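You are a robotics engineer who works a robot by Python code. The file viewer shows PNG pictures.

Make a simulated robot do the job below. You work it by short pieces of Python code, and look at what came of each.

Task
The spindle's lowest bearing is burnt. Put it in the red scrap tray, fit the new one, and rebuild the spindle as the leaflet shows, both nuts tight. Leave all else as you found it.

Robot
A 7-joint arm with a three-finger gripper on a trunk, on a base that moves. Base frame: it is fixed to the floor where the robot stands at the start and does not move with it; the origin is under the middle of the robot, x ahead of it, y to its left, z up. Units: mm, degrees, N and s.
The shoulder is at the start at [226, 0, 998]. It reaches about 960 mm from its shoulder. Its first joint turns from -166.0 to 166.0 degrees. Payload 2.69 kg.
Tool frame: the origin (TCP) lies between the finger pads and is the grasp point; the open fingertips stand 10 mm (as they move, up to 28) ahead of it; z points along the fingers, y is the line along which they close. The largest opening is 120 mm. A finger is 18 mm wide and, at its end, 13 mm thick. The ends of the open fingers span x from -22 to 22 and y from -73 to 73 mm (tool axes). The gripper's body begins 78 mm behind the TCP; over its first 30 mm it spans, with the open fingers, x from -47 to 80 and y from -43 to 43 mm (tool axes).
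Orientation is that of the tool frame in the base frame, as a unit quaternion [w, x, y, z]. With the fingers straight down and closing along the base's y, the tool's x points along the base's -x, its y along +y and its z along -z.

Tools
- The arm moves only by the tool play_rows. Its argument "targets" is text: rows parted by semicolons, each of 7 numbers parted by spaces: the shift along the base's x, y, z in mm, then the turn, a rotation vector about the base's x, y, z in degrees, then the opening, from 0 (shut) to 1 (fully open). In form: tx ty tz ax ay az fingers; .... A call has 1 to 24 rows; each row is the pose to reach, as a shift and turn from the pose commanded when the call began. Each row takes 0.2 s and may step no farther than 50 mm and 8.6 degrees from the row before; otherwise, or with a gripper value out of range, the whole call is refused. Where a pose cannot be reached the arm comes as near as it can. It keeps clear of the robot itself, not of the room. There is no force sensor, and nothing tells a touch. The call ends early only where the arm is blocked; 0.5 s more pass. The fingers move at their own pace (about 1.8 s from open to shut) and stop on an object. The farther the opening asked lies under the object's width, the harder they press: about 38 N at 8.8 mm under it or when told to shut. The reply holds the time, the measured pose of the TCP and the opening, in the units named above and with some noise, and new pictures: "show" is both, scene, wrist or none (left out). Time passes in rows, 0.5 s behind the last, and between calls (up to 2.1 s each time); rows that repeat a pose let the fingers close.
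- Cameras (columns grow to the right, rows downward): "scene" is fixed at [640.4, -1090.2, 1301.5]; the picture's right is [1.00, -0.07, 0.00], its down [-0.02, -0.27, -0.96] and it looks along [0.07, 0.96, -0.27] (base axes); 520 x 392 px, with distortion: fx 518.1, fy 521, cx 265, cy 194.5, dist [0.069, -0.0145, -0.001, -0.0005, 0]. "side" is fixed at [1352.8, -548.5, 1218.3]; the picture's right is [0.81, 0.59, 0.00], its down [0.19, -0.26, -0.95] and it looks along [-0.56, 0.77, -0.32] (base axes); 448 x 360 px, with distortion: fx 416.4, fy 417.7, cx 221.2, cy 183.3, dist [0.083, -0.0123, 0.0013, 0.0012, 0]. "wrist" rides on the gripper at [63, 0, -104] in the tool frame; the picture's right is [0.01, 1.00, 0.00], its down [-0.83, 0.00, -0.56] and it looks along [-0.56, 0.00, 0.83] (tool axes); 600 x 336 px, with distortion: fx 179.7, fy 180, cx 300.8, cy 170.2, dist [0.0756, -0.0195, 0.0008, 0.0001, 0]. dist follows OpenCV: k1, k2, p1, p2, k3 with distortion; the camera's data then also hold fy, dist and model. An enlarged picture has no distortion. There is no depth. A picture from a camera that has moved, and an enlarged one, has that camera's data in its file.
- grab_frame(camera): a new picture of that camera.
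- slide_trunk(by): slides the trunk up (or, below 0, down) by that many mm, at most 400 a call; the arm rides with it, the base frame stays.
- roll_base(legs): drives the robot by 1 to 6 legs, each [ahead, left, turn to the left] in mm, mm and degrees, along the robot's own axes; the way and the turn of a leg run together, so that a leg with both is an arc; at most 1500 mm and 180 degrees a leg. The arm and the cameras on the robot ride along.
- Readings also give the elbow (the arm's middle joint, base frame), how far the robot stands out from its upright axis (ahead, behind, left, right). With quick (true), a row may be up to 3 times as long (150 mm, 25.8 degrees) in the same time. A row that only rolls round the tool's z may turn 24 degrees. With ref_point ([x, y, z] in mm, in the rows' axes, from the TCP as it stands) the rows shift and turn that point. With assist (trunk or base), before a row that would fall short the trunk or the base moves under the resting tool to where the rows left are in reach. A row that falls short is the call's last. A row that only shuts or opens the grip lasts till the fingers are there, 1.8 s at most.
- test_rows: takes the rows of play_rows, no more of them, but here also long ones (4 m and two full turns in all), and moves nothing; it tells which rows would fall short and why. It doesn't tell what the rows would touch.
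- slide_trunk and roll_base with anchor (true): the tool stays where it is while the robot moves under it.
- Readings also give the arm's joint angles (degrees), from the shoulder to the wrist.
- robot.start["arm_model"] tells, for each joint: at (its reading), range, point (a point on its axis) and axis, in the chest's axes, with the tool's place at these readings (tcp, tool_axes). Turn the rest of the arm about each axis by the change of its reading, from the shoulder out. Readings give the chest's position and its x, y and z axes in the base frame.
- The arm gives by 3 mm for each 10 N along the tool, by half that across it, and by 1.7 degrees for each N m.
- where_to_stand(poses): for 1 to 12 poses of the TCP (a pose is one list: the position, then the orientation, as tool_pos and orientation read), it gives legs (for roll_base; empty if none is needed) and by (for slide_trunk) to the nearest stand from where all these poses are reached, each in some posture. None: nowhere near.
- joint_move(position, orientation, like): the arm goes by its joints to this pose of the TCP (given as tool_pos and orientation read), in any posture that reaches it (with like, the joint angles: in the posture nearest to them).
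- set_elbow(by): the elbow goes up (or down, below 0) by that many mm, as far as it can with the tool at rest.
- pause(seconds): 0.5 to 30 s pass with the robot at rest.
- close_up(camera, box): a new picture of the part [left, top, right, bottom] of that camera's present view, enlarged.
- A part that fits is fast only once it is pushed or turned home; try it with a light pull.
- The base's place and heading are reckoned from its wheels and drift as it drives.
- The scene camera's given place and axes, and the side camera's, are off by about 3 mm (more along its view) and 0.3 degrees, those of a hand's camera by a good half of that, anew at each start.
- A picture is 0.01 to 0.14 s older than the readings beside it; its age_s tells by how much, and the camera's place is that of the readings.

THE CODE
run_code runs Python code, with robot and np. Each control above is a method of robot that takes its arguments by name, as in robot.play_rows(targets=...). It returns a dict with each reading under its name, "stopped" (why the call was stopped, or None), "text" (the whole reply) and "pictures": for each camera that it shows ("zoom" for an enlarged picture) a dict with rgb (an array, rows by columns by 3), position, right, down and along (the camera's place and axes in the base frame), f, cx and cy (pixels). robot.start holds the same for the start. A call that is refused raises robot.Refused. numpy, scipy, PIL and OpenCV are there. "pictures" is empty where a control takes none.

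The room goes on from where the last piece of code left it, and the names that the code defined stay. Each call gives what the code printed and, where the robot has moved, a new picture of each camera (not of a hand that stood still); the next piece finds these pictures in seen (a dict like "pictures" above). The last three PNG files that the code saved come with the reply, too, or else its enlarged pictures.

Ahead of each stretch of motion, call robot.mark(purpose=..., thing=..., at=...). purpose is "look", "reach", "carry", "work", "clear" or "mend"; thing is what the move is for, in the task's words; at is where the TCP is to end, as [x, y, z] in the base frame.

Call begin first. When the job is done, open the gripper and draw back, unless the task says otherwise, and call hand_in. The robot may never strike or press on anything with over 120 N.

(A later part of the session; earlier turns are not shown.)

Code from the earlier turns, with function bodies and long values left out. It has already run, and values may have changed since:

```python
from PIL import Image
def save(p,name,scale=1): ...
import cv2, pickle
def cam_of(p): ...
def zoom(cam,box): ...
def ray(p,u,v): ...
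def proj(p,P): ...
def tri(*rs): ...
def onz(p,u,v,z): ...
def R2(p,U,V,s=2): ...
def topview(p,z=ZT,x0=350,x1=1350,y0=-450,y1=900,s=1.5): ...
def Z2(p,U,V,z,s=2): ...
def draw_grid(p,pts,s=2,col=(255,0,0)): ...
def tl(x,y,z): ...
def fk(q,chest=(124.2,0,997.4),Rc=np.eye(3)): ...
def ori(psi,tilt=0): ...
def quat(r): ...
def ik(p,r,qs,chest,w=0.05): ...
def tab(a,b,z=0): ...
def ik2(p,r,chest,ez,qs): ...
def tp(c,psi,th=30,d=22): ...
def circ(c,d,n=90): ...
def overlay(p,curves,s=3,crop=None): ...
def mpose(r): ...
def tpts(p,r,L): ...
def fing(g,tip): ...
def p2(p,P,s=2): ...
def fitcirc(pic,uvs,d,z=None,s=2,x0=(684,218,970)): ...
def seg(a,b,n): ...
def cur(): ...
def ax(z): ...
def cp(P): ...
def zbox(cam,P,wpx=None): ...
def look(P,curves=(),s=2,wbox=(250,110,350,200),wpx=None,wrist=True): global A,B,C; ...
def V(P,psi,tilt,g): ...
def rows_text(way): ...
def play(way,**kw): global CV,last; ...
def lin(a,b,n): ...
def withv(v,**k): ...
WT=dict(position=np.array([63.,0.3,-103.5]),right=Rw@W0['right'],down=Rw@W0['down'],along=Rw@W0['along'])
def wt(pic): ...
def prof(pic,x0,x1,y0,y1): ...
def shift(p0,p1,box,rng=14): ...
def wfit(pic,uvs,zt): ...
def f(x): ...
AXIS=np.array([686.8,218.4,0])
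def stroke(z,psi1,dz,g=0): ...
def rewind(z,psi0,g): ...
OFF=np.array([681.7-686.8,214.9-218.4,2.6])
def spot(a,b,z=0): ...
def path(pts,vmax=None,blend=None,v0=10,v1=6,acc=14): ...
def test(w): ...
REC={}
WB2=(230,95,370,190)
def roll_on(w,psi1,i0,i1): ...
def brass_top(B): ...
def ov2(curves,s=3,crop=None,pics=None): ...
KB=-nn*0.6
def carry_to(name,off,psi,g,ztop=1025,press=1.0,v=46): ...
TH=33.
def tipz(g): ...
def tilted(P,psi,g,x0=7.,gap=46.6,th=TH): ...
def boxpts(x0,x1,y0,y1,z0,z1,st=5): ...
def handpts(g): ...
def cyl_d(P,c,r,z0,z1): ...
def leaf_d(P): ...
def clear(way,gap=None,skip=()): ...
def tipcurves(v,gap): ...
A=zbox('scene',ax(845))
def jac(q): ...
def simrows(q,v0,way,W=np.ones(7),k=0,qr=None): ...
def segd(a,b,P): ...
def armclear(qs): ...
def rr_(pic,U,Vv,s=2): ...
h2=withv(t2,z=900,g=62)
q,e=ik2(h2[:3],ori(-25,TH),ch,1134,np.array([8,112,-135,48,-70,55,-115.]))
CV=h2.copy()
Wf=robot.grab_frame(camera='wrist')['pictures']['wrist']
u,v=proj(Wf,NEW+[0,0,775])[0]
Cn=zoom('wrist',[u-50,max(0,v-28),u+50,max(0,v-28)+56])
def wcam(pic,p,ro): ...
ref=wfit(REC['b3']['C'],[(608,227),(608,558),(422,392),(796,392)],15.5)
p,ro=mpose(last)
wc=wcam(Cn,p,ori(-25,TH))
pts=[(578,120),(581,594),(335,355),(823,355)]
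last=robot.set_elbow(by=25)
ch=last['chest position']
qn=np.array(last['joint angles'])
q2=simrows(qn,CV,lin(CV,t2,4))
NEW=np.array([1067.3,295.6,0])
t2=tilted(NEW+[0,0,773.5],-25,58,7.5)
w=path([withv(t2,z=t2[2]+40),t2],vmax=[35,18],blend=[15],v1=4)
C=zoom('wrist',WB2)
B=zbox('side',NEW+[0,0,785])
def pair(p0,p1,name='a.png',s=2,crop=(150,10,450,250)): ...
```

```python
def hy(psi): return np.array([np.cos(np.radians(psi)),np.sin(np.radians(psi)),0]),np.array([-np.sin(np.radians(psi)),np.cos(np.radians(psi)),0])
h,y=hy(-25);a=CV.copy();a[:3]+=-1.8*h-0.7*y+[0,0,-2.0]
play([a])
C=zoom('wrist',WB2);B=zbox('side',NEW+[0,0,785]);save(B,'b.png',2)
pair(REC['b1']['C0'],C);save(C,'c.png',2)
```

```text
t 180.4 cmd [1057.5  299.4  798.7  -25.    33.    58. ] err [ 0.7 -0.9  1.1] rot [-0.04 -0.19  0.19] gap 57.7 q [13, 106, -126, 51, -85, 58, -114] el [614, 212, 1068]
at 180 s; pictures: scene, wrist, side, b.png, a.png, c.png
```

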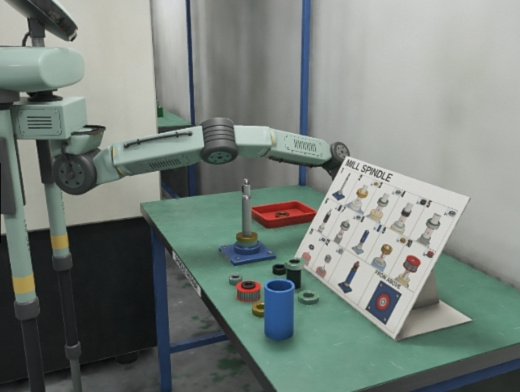

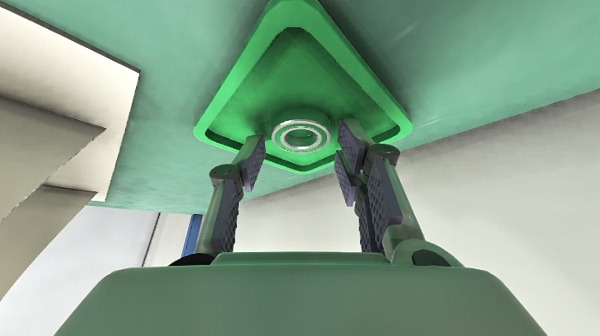

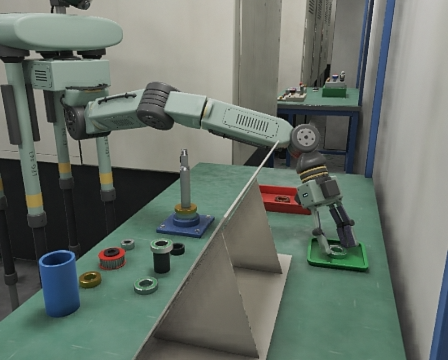

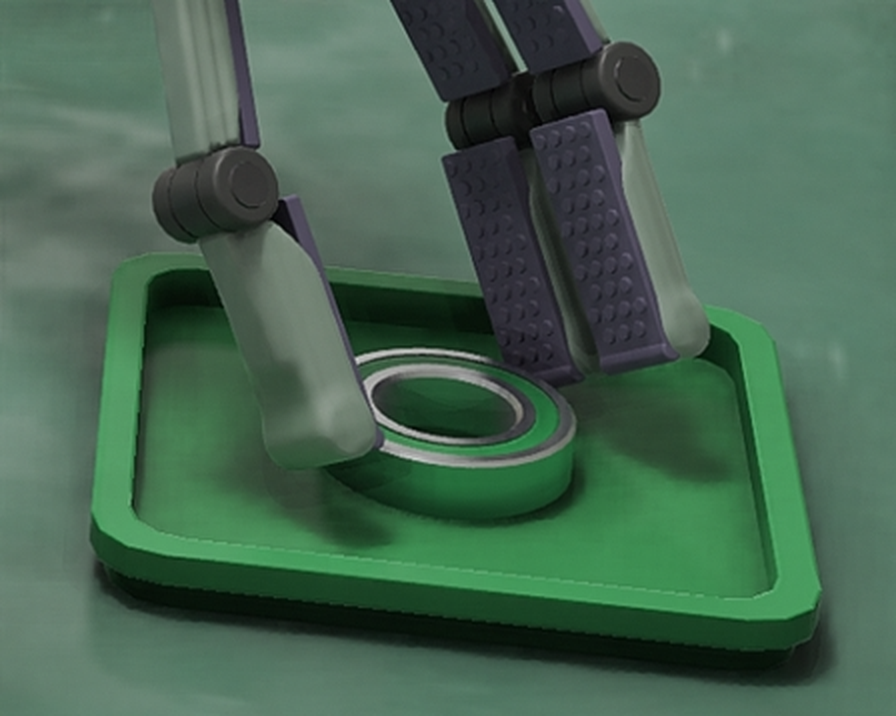

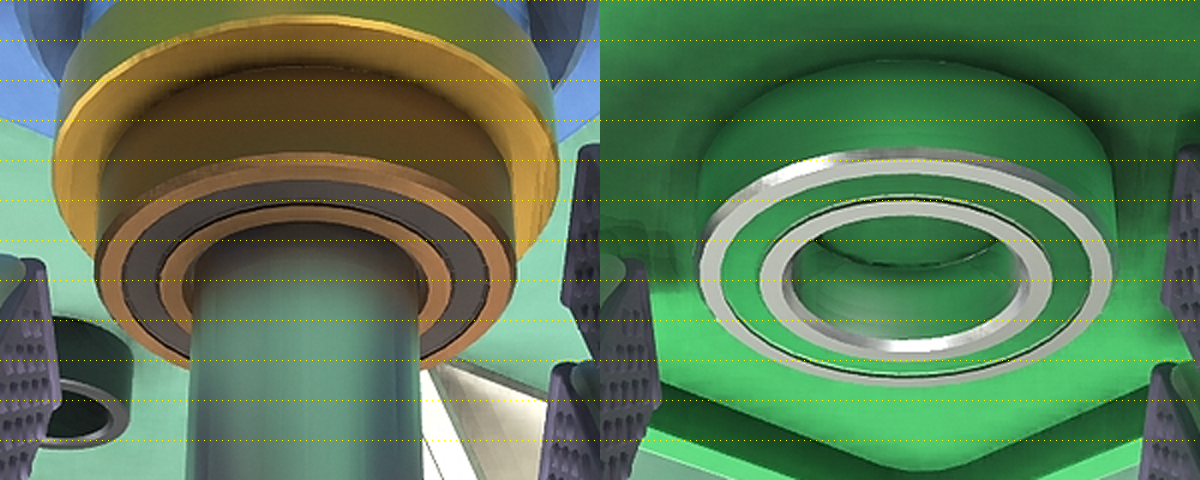

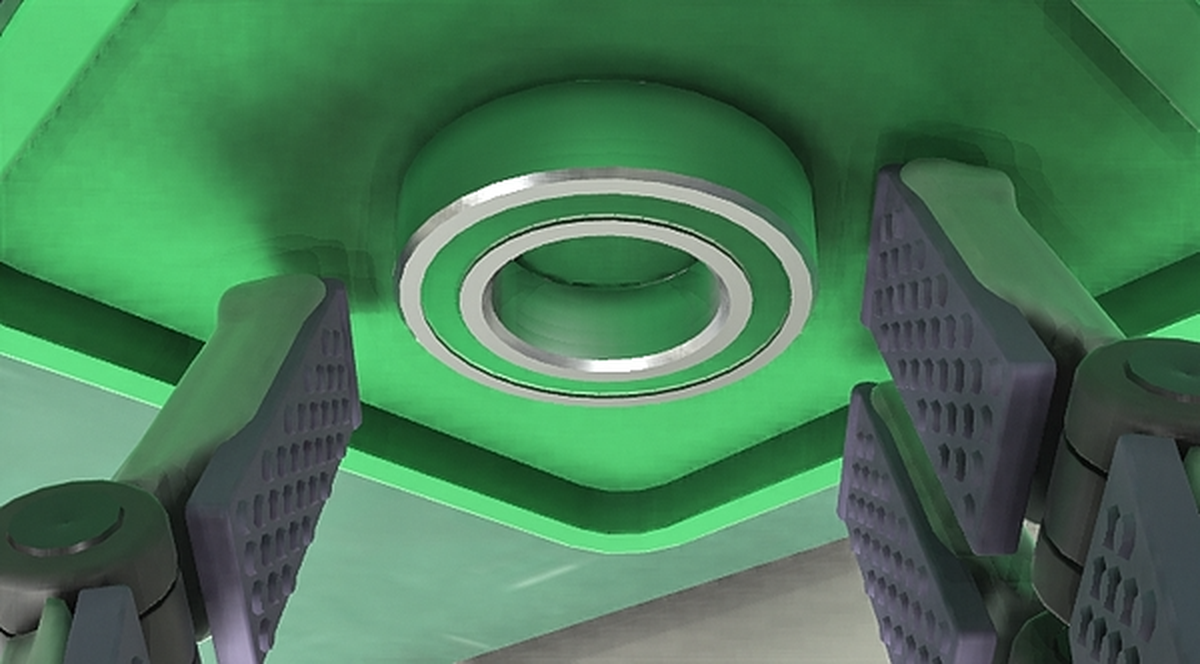

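```python
a=CV.copy();a[:3]+=0.4*h+[0,0,-1.2]
play([a,a,withv(a,g=0)])
Cg=zoom('wrist',WB2);REC['new']=dict(Cg=Cg,grip=CV.copy())
pair(REC['b1']['Cg'],Cg)
robot.mark(purpose='carry',thing='new bearing',at=REC['b1']['cv'][:3].tolist())
if 45<last['finger_gap']<47.8:
    play(path([withv(CV,z=CV[2]+45)],vmax=[25],v0=5,v1=12))
C=zoom('wrist',WB2);pair(REC['b1']['C'],C,'c.png');B=zbox('side',NEW+[0,0,815]);save(B,'b.png',2)
```

```text
t 182.0 cmd [1057.8  299.2  797.5  -25.    33.     0. ] err [ 0.9 -0.3  1.4] rot [ 0.31 -0.15  0.28] gap 45.7 q [13, 106, -125, 51, -85, 58, -114] el [616, 210, 1068]
t 183.0 cmd [1057.8  299.2  842.5  -25.    33.     0. ] err [-0.  -0.7 -0.2] rot [ 0.09 -0.1   0.21] gap 45.7 q [14, 108, -121, 50, -85, 62, -117] el [611, 207, 1084]
at 183 s; pictures: scene, wrist, side, a.png, c.png, b.png
```

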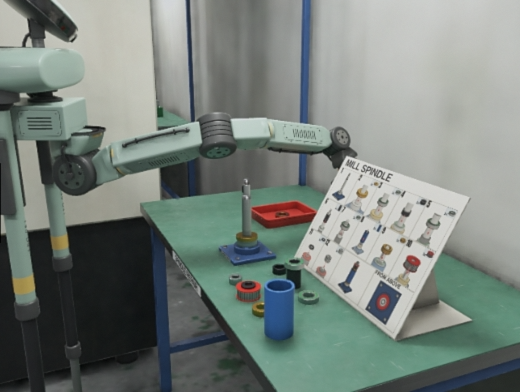

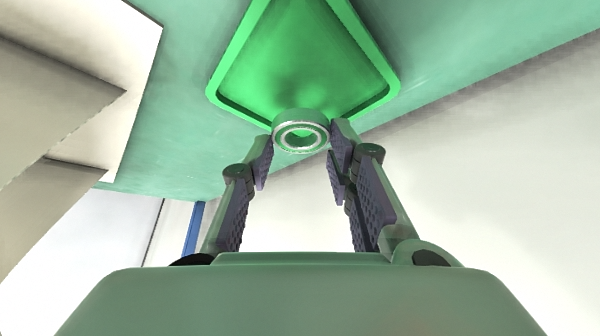

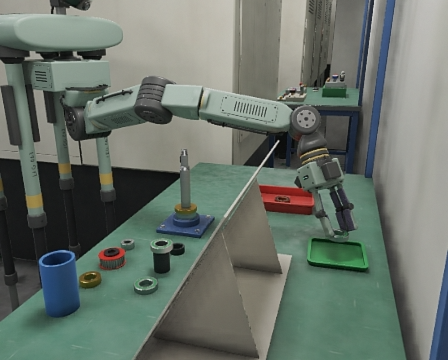

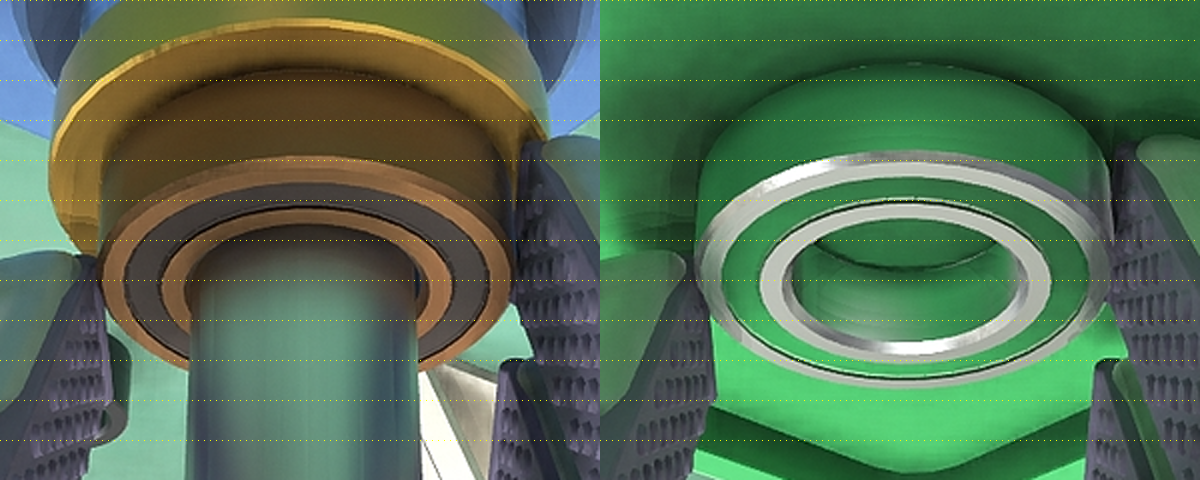

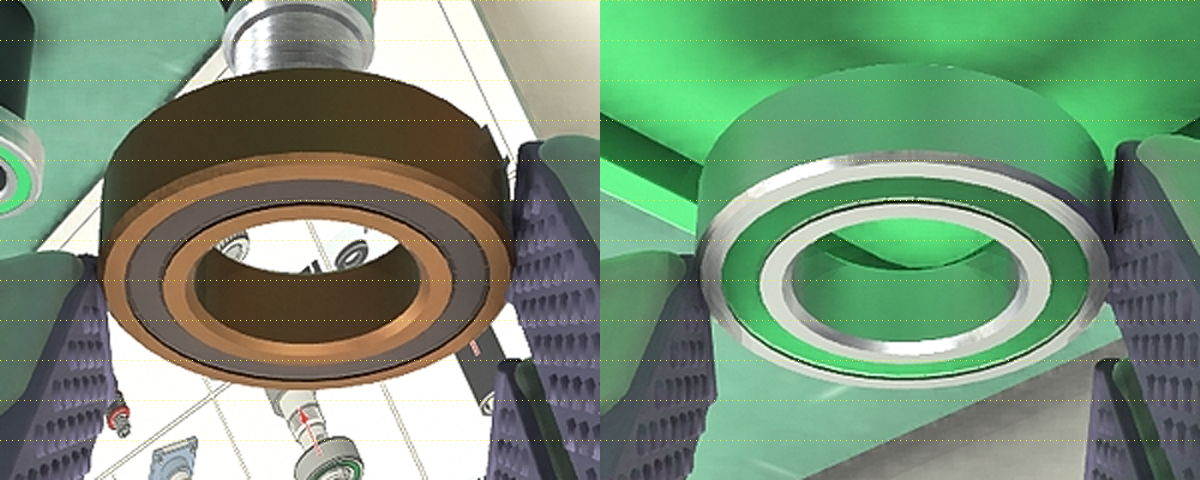

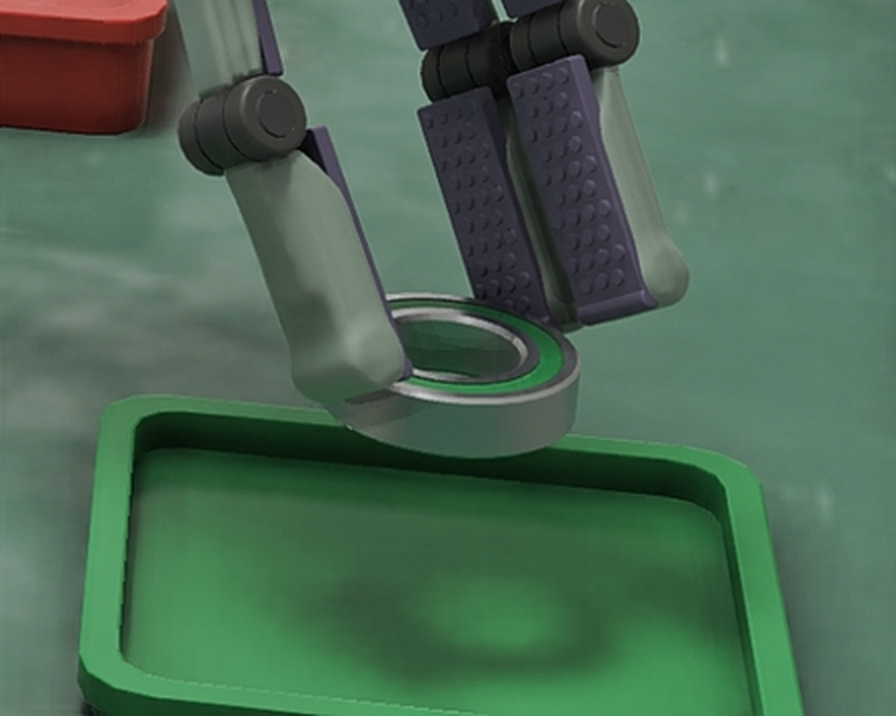

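```python
hv=REC['b1']['cv'].copy()
w=path([V([1010,325,930],-26,TH,0),V([880,325,1028],-30,TH,0),withv(hv,z=1028),hv],vmax=[36,40,40,12],blend=[(50,70),(70,70),(35,6)],v0=12,v1=5,acc=9)
qs=simrows(np.array(last['joint angles']),CV,w);print(len(w),test(w),clear(w,46),armclear(qs),qs[-1].round(0),np.array(w)[:,:3].round(0).tolist())
```

```text
16 every row is in reach {'shaft19': 29.3, 'shaft16': 19.4, 'key': 35.9} (52, 73) [ 92. 149. -63. 127. -64.  65. -92.] [[1051.0, 303.0, 856.0], [1040.0, 309.0, 875.0], [1024.0, 316.0, 902.0], [1003.0, 322.0, 929.0], [976.0, 324.0, 954.0], [947.0, 325.0, 978.0], [916.0, 324.0, 999.0], [883.0, 318.0, 1016.0], [848.0, 307.0, 1025.0], [814.0, 291.0, 1028.0], [780.0, 274.0, 1028.0], [746.0, 257.0, 1028.0], [717.0, 242.0, 1028.0], [695.0, 231.0, 1027.0], [680.0, 224.0, 1024.0], [679.0, 223.0, 1015.0]]
at 183 s; pictures: scene, wrist, side
```

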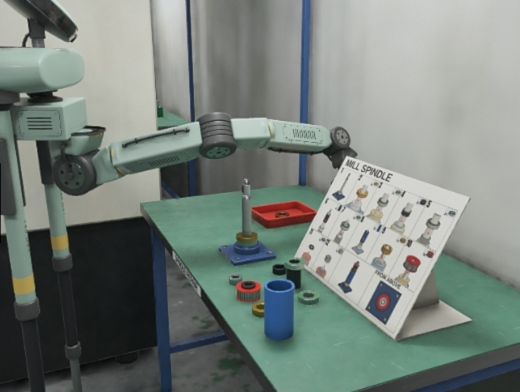

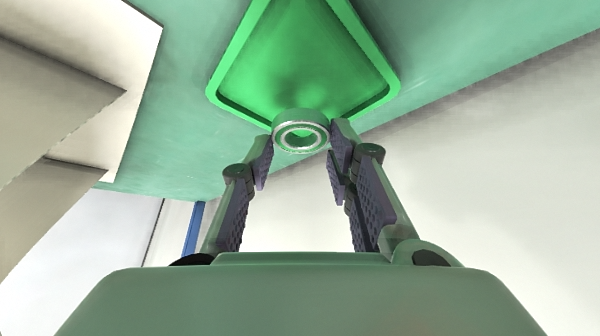

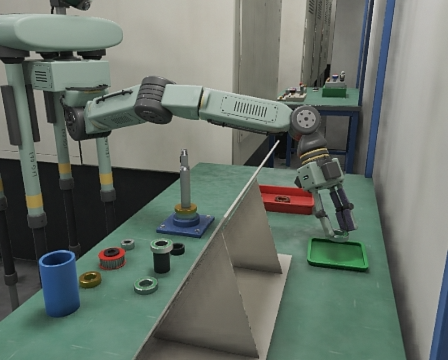

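```python
play(w)
def align_view(zb,d,ht,c=None,zc=None,half=330,s=4):
    """overlay of a ring (bottom at zb, diameter d, height ht) centred on the shaft"""
    global A,B
    zc=zc or zb;A=zbox('scene',ax(970));B=zbox('side',ax(970));c=AXIS if c is None else c
    Image.fromarray(ov2([circ(c+[0,0,zb],d,30),circ(c+[0,0,zb+ht],d,30),circ(ax(970.5),12.6,12)],s,(ax(zc),half))).save('a.png')
align_view(979,47,12)
C=zoom('wrist',WB2);pair(REC['b1']['C'],C,'c.png',crop=(150,0,450,250))
Image.fromarray(ov2([circ(ax(979),47,30),circ(ax(991),47,30),circ(ax(970.5),12.6,12)],4,(ax(979),330),pics=(REC['b1']['A'],REC['b1']['B']))).save('b.png')
```

```text
t 186.7 cmd [ 679.1  223.2 1015.5  -35.    33.     0. ] err [ 0.  -1.2  0.7] rot [ 0.11 -0.03  0.2 ] gap 45.7 q [66, 112, -60, 128, -87, 105, -82] el [428, -29, 1145]
at 187 s; pictures: scene, wrist, side, a.png, c.png, b.png
```

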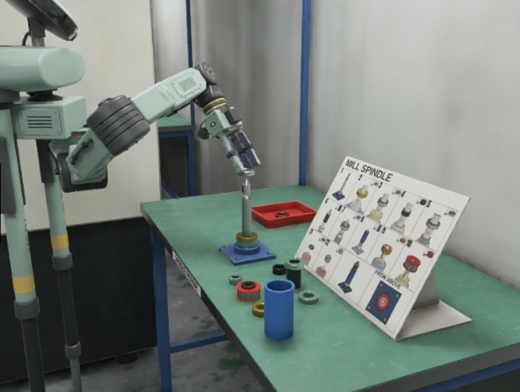

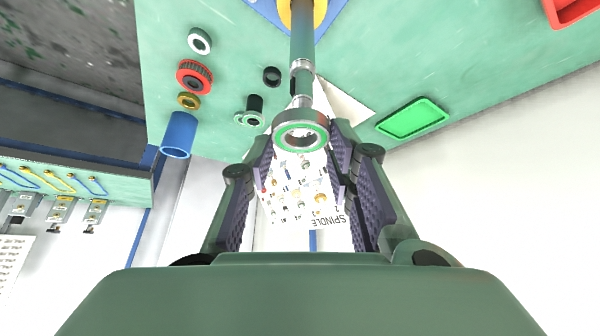

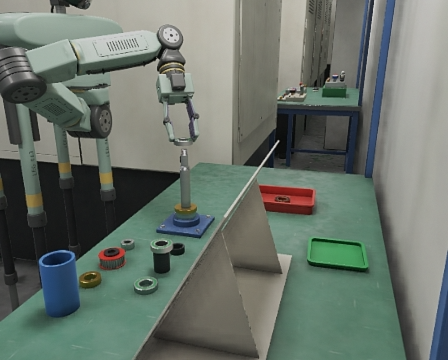

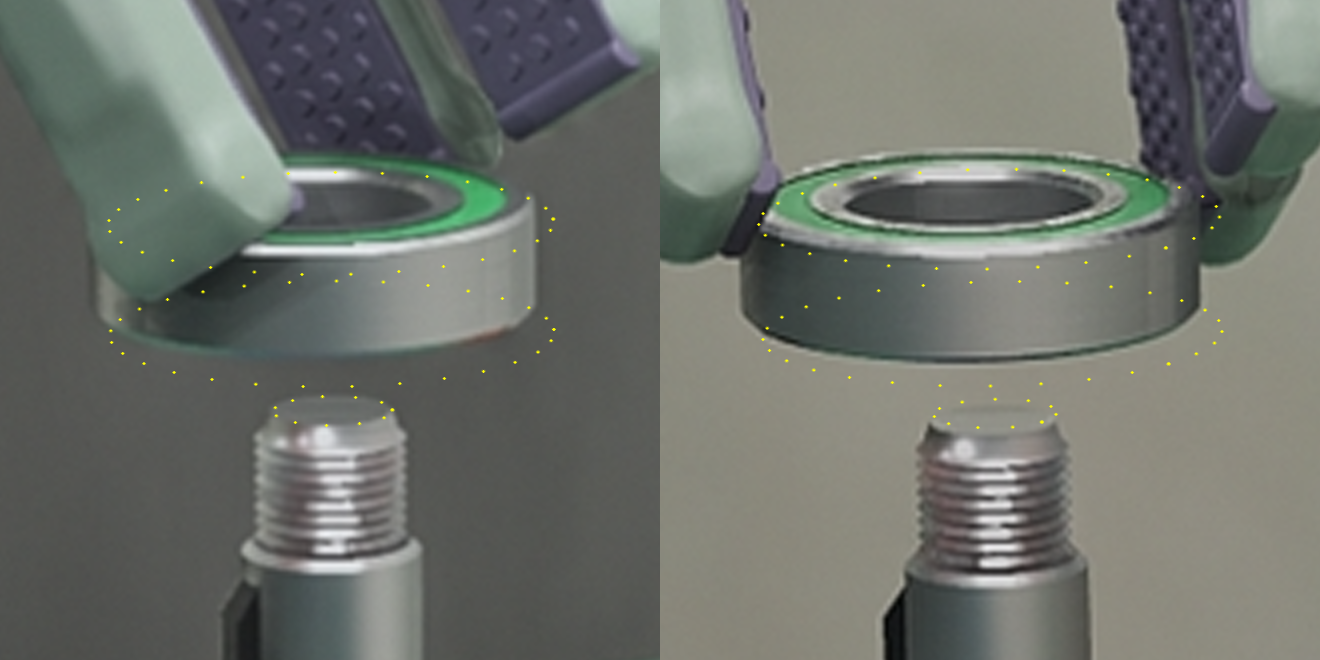

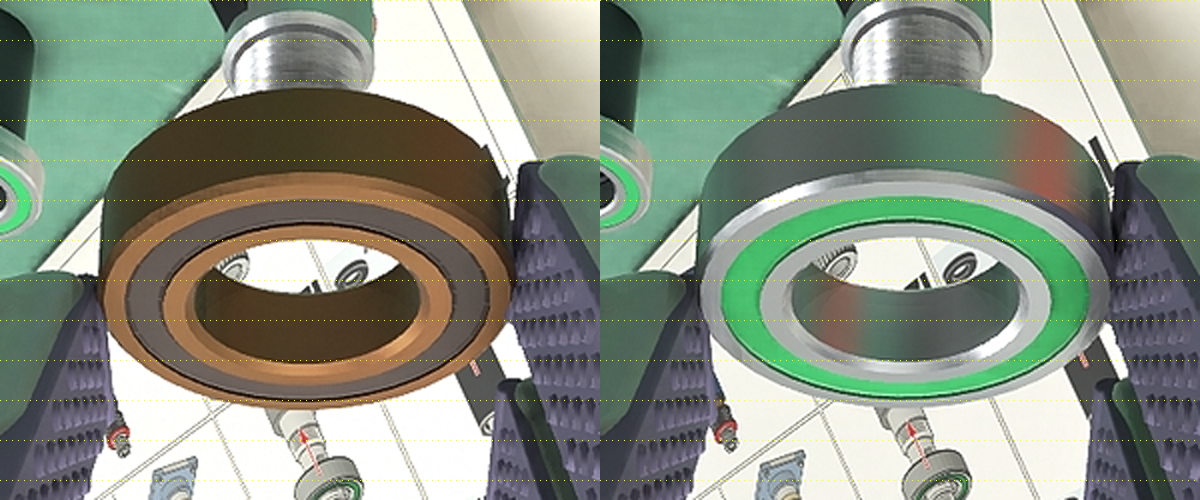

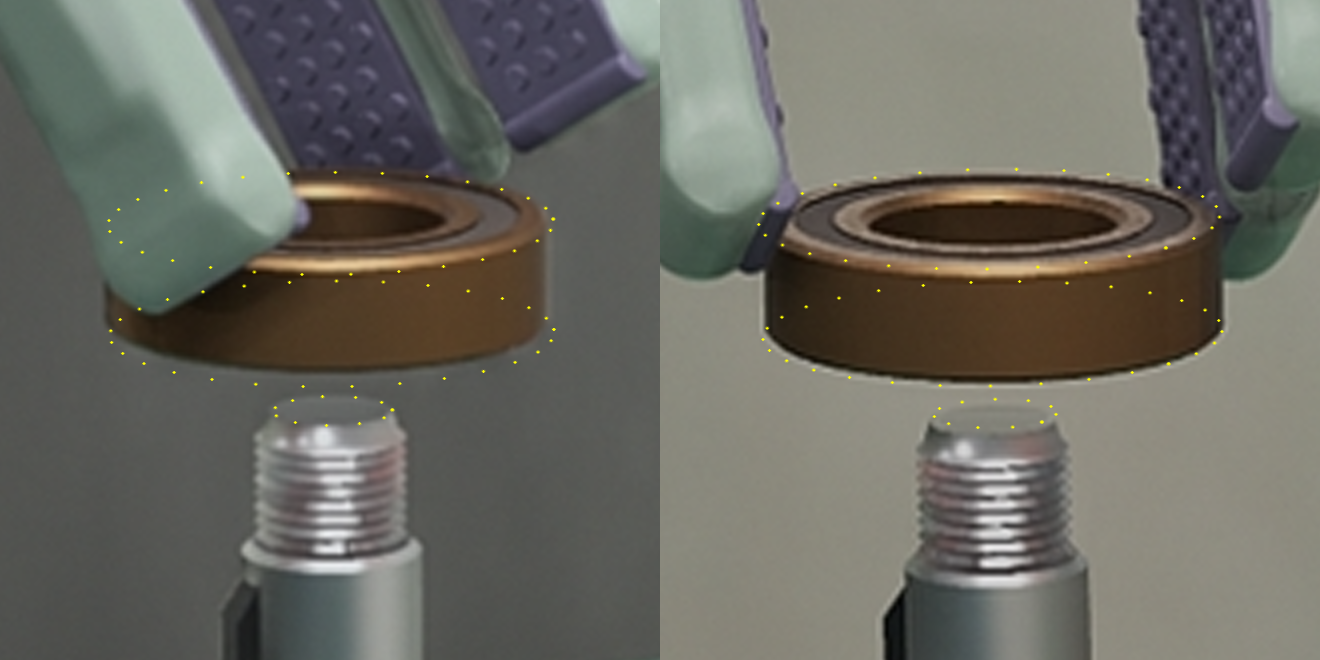

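```python
def edges(pic,c,d,z0,z1,rng=4.0):
    """lateral offsets (mm) of the left and right outline of an upright cylinder from where they'd be about c"""
    o=pic['position']-OFF;v=(c-o)[:2];v/=np.linalg.norm(v);rt=np.array([v[1],-v[0],0]);out=[]
    img=pic['rgb'].astype(np.float32)
    for sg in(-1,1):
        s=np.arange(-rng,rng+.01,.1);Z=np.linspace(z0,z1,15)
        P=c*[1,1,0]+((sg*d/2+s)[None,:,None]*rt)+Z[:,None,None]*np.array([0,0,1.])
        uv=proj(pic,cp(P.reshape(-1,3))).astype(np.float32).reshape(len(Z),len(s),2)
        pr=cv2.remap(img,uv[...,0],uv[...,1],cv2.INTER_CUBIC).mean(0)
        g=np.linalg.norm(pr[6:]-pr[:-6],axis=1);i=g.argmax();j=slice(max(0,i-3),i+4)
        out+=[float((s[3:-3][j]*g[j]).sum()/g[j].sum()),float(g[i])]
    return rt,out
REF={}
for nm,pic in(('A',A),('B',B)):
    for d,z0,z1 in[(25,895,915),(19,930,934.5)]:
        rt,o=edges(pic,AXIS,d,z0,z1,2);print(nm,d,np.round(o,2),'mid',round((o[0]+o[2])/2,2))
        if d==25: REF[nm]=(o[0]+o[2])/2
def offset(d,z0,z1,sides=('lr','lr'),rng=3.5,pics=None,c=None):
    M=[];b=[];c=AXIS if c is None else c
    for nm,pic,sd in zip('AB',pics or (A,B),sides):
        rt,o=edges(pic,c,d,z0,z1,rng);m=np.mean([o[0]]*('l' in sd)+[o[2]]*('r' in sd));M.append(rt[:2]);b.append(m-REF[nm]);print(' ',nm,np.round(o,2))
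    x=np.linalg.solve(M,b);print('  offset from the shaft',x.round(2));return np.r_[x,0]
print('burnt');offset(47,981,985,pics=(REC['b1']['A'],REC['b1']['B']))
print('new');e=offset(47,982.5,986)
```

```text
A 25 [-0.38 58.47 -0.48 33.36] mid -0.43
A 19 [-1.11 19.06 -0.28 19.81] mid -0.7
B 25 [-0.6  15.83 -0.3  54.75] mid -0.45
B 19 [ -0.22 129.04  -0.29 113.34] mid -0.26
burnt
  A [-0.53 44.16 -0.93 42.31]
  B [  0.32 190.7    0.18 132.45]
  offset from the shaft [-0.26  1.35]
new
  A [-1.19 48.46 -1.99 72.49]
  B [ -2.1  109.23  -2.18 136.99]
  offset from the shaft [-1.2  -1.19]
at 187 s; pictures: none, as the robot has not moved
```

```python
a=CV.copy();a[:3]+=-e+0.5*KB;a[2]-=12
b=withv(a,z=CV[2]-48)
play(path([a,b],vmax=[10,14],blend=[4],v0=6,v1=6))
def ins_view(zb,d,ht,name='a.png',zc=None):
    global A,B
    A=zbox('scene',ax(zb));B=zbox('side',ax(zb))
    Image.fromarray(ov2([circ(ax(zb),d,24)],4,(ax(zc or zb),330))).save(name)
ins_view(933,47,12);e=offset(47,934.5,938)
C=zoom('wrist',WB2);pair(REC['new']['Cg'],C,'c.png',crop=(150,0,450,250))
```

```text
t 187.8 cmd [680.  224.3 967.5 -35.   33.    0. ] err [1.  0.  2.4] rot [0.   0.   0.17] gap 45.7 q [66, 110, -66, 132, -91, 102, -78] el [433, -32, 1128]
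  A [ 0.31 23.43 -3.05 19.13]
  B [  0.8  132.4    0.79 120.49]
  offset from the shaft [-0.86  2.86]
at 188 s; pictures: scene, wrist, side, a.png, c.png
```

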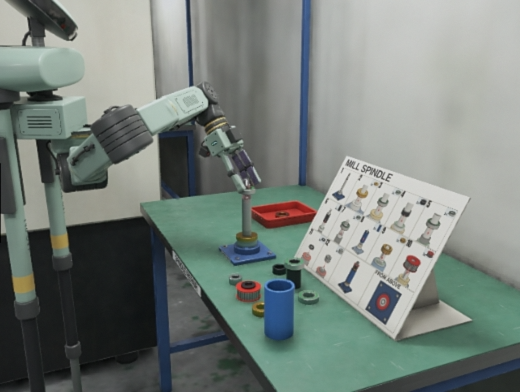

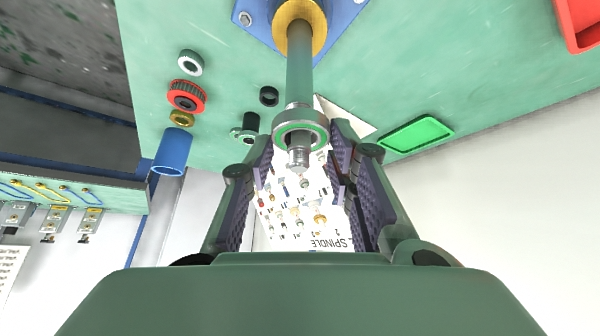

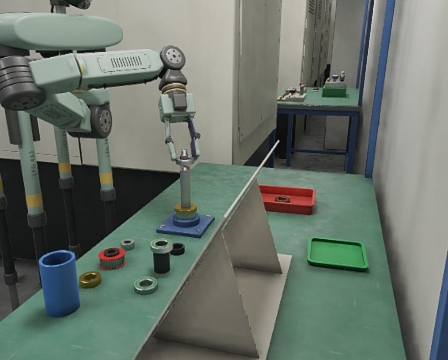

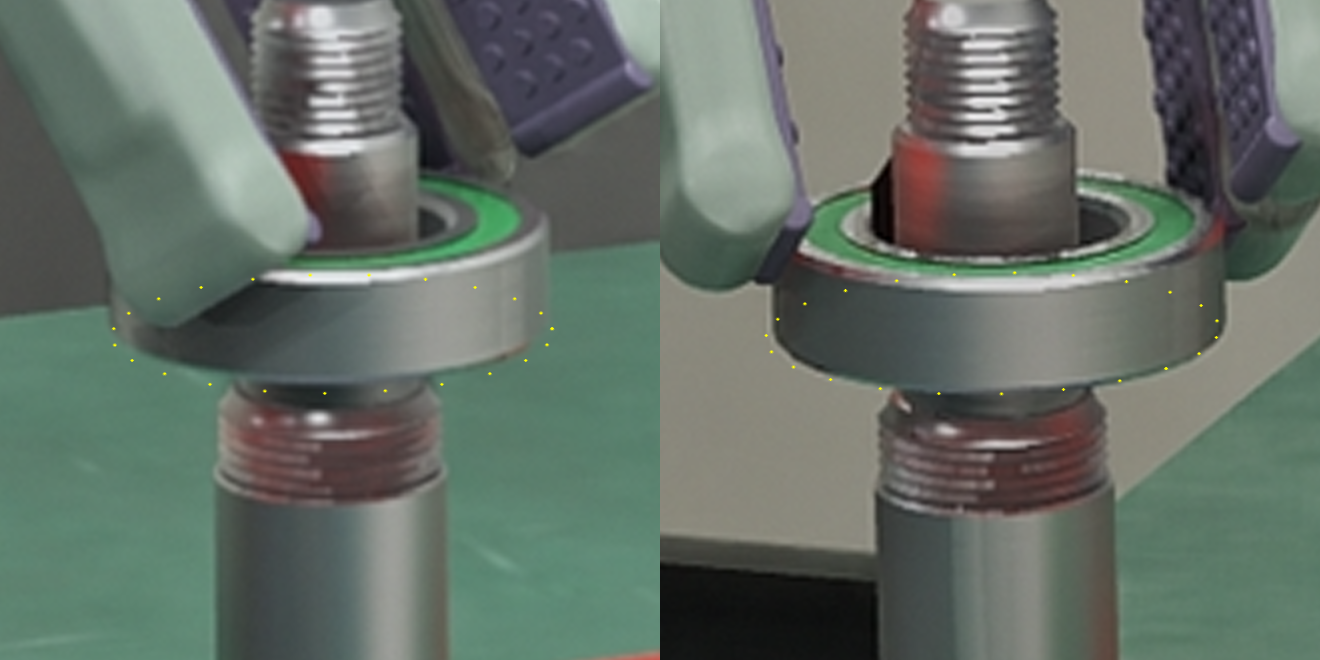

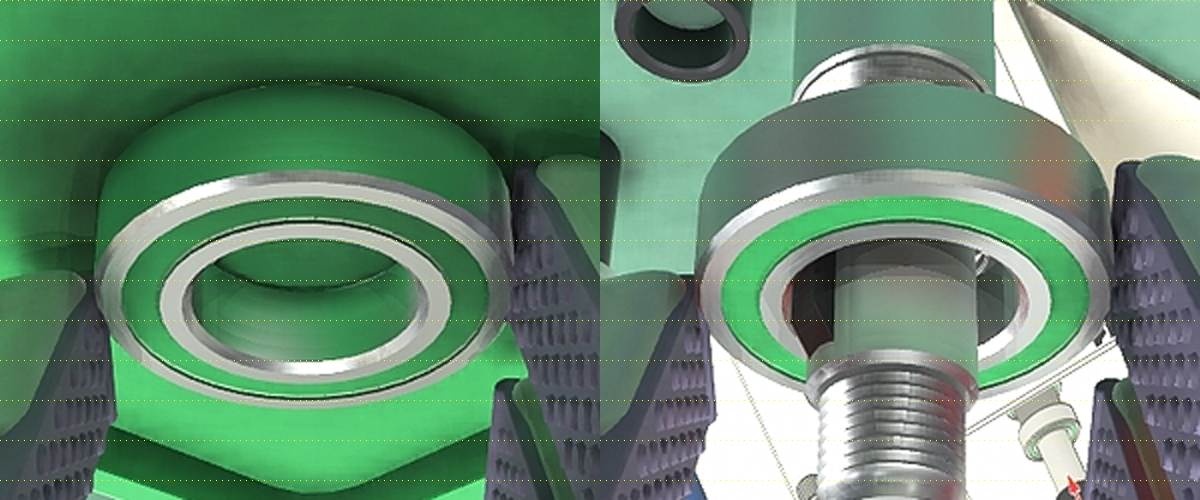

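```python
a=CV.copy();a[:3]+=[-0.25,-1.45,-2]
b=withv(a,z=CV[2]-32)
play([a]+path([a,b],vmax=[6,7],v0=4,v1=6)[1:])
ins_view(901,47,12)
C=zoom('wrist',WB2);pair(REC['new']['Cg'],C,'c.png',crop=(150,0,450,250))
```

```text
t 189.2 cmd [679.8 222.8 935.5 -35.   33.    0. ] err [ 0.1  0.6 -0.9] rot [-0.11 -0.11  0.01] gap 45.7 q [66, 108, -70, 135, -95, 99, -76] el [434, -35, 1114]
at 189 s; pictures: scene, wrist, side, a.png, c.png
```

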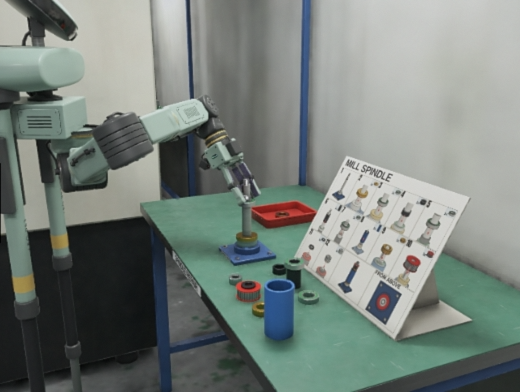

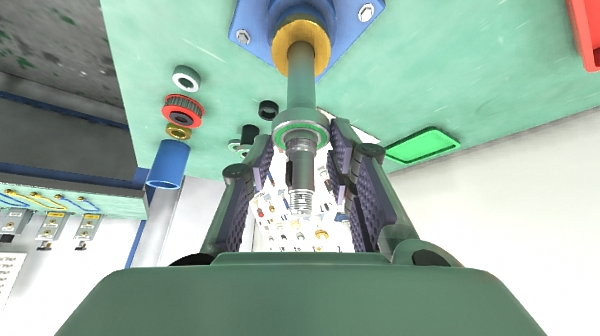

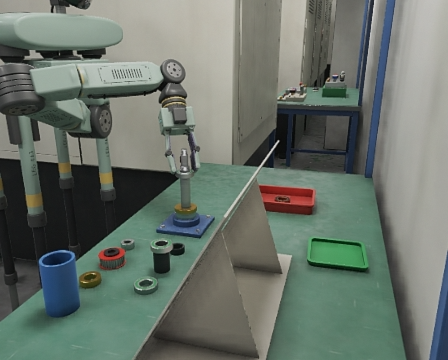

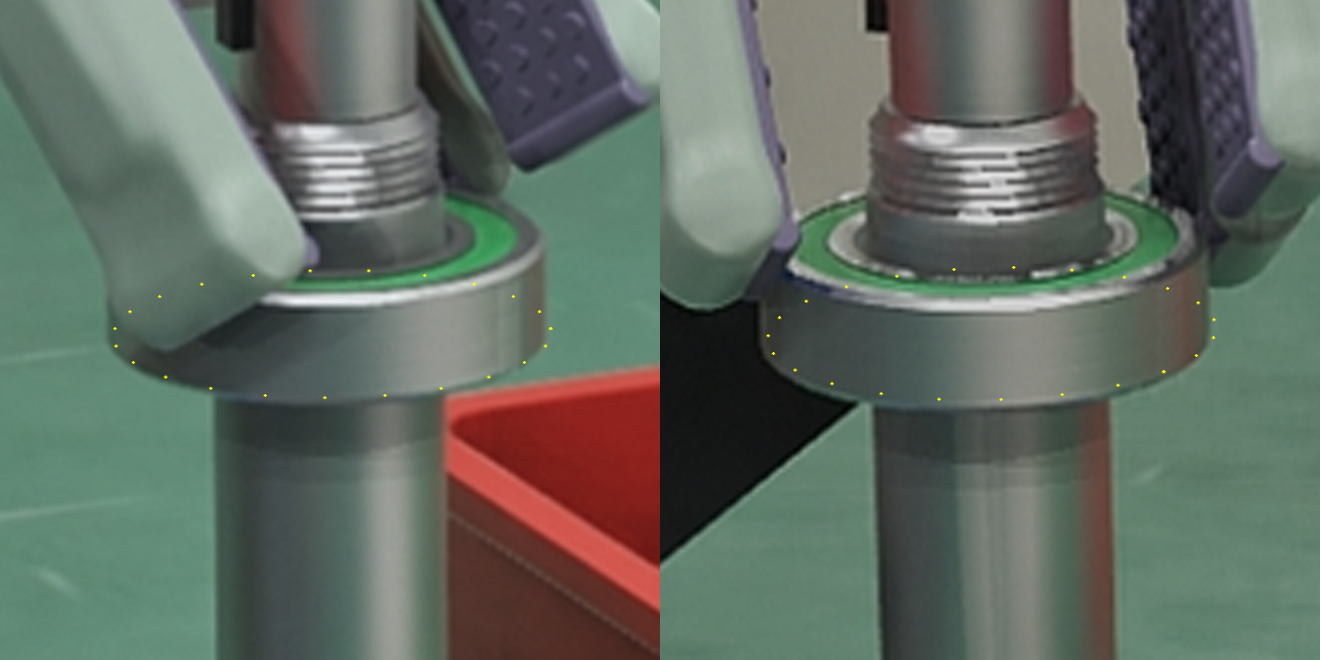

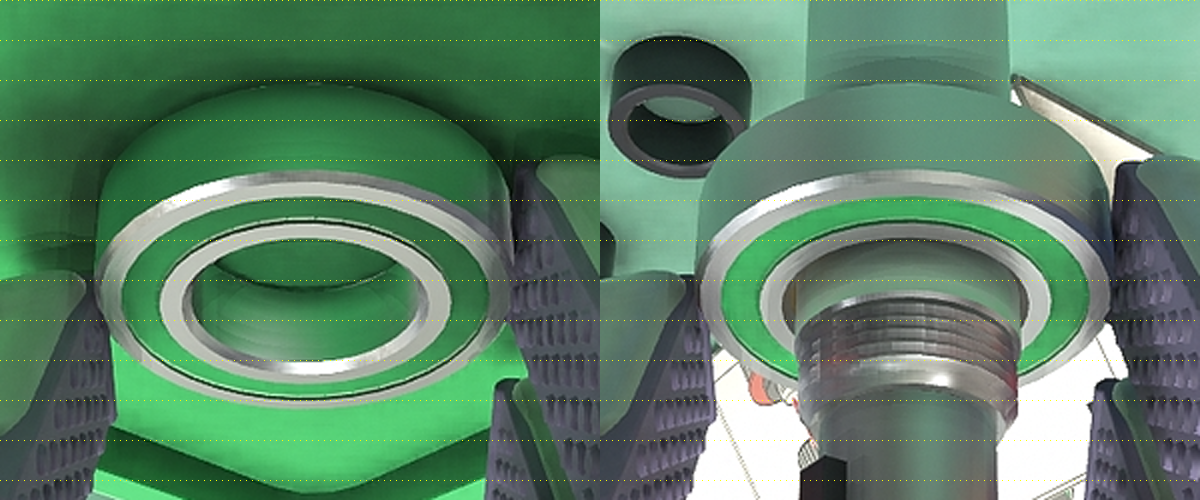

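```python
a=V([679.6,223.3,850.0],-35,TH,0)
robot.mark(purpose='carry',thing='new bearing',at=a[:3].tolist())
w=path([a],vmax=[15],v0=6,v1=3);w+=[w[-1]]
play(w)
A=zbox('scene',ax(835));B=zbox('side',ax(835))
Image.fromarray(ov2([circ(ax(827.3),47,24)],5,(ax(823),400))).save('a.png')
C=zoom('wrist',WB2);pair(REC['b1']['Cg'],C,'c.png',crop=(150,0,450,250))
```

```text
t 190.8 cmd [679.6 223.3 850.  -35.   33.    0. ] err [-0.1 -0.1  1.3] rot [-0.12 -0.22 -0.08] gap 45.7 q [65, 104, -84, 140, -108, 95, -70] el [448, -43, 1080]
at 191 s; pictures: scene, wrist, side, a.png, c.png
```

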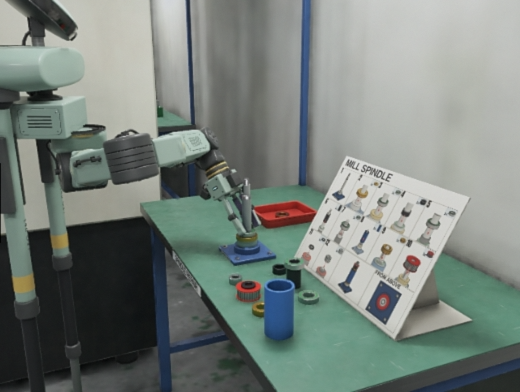

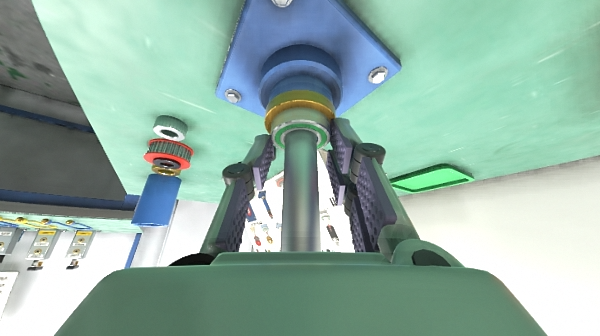

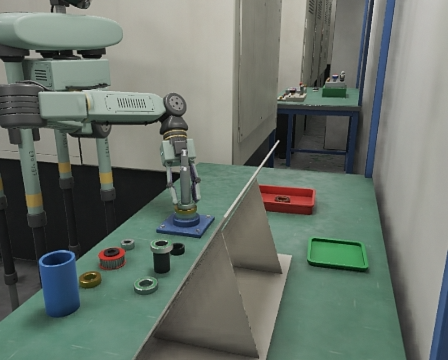

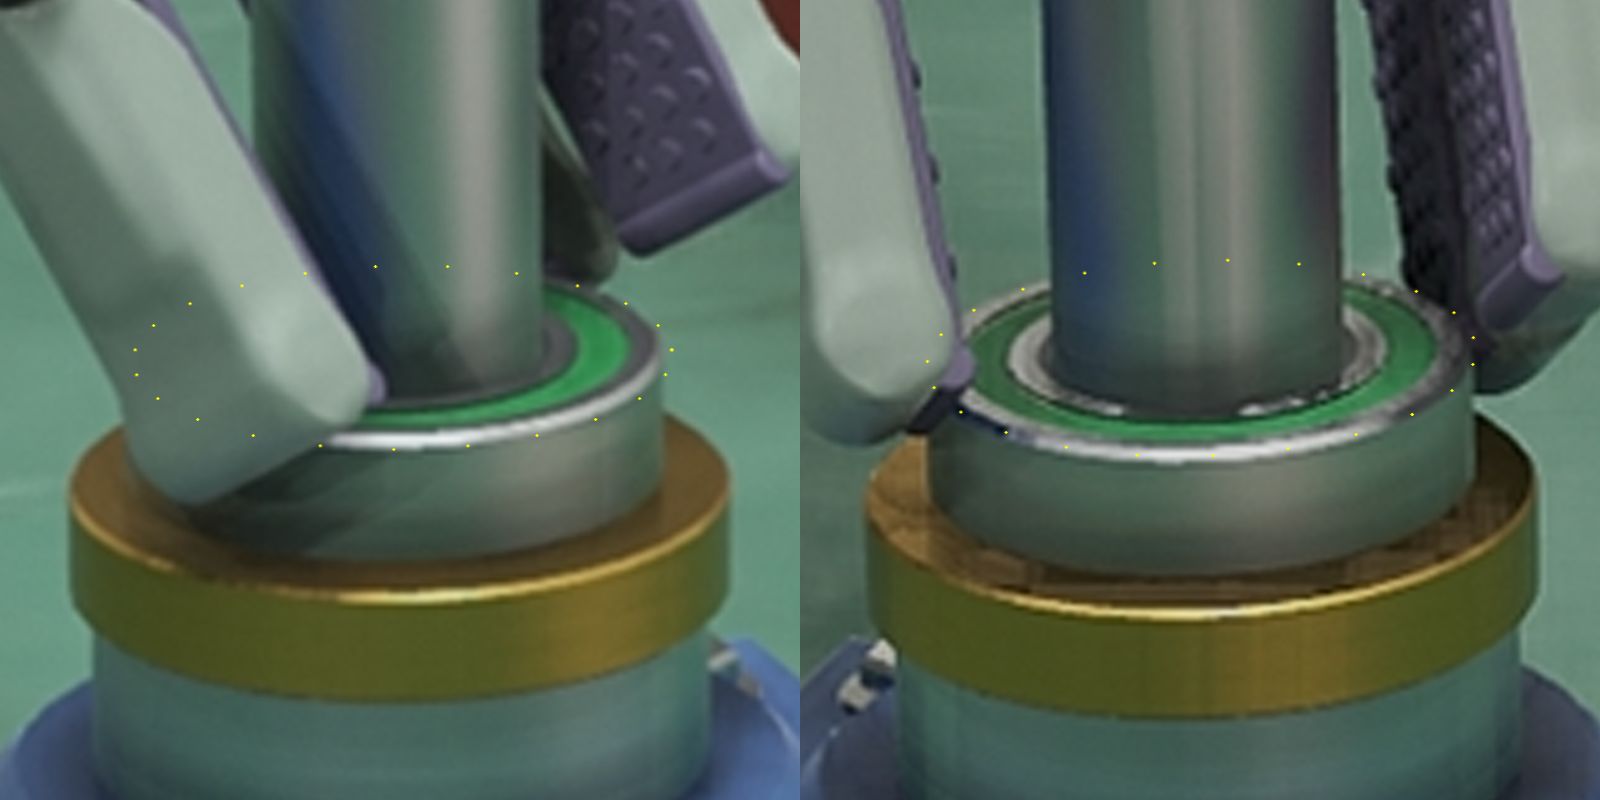

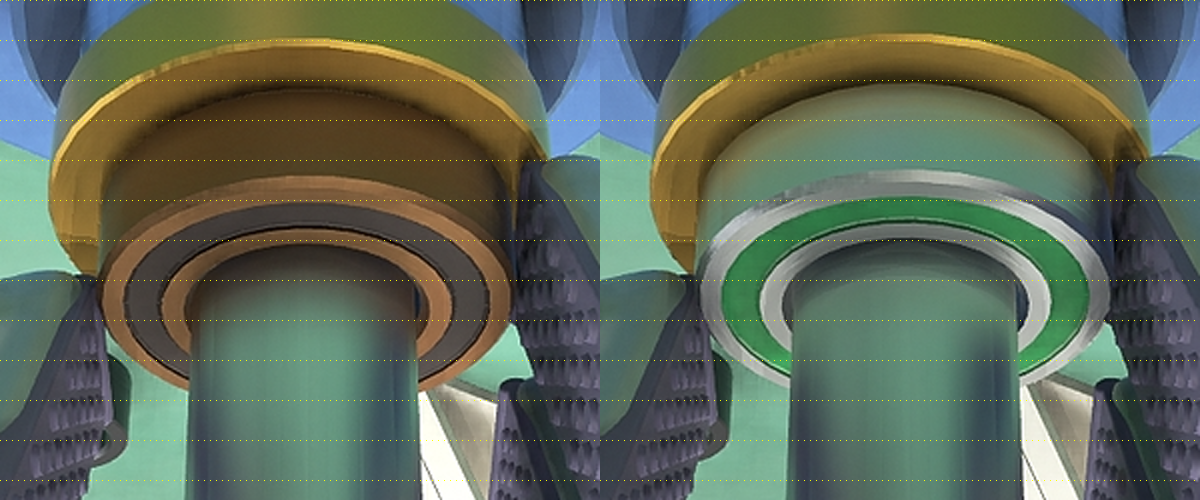

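```python
robot.mark(purpose='clear',thing='new bearing',at=withv(CV,z=1025)[:3].tolist())
play([withv(CV,z=850.6,g=57)])
tp_=REC['short']['lay'].copy();tp_[2]-=0.4
w=path([withv(CV,z=1028),withv(tp_,z=1028),withv(tp_,z=tp_[2]+30),tp_],vmax=[36,46,44,16],blend=[(20,35),(45,90),0],v1=4)
print(len(w),test(w),clear(w))
robot.mark(purpose='reach',thing='short spacer',at=tp_[:3].tolist())
play(w)
C=zoom('wrist',WB2);pair(REC['short']['Cg'],C,'c.png',crop=(150,0,450,250))
A=zbox('scene',ax(835));B=zbox('side',ax(835))
Image.fromarray(ov2([circ(ax(827.3),47,24)],3,(ax(823),250))).save('a.png')
```

```text
t 191.6 cmd [679.6 223.3 850.6 -35.   33.   57. ] err [-1.   1.1  0. ] rot [0.1  0.2  0.05] gap 56.5 q [65, 104, -84, 140, -107, 95, -70] el [449, -39, 1080]
16 every row is in reach {'shaft25': 15.9, 'shaft19': 6.4, 'shaft16': 7.9, 'key': 7.5, 'boss': 28.4, 'long': 16.7, 'short': 7.5, 'leaflet': 40.6, 'table': 0.7}
t 195.2 cmd [752.1  97.5 796.3  -5.   33.   50. ] err [ 0.  -1.2  0.2] rot [ 0.12 -0.03  0.14] gap 50.2 q [86, 79, -83, 126, -118, 78, -136] el [330, -89, 922]
at 195 s; pictures: scene, wrist, side, c.png, a.png
```

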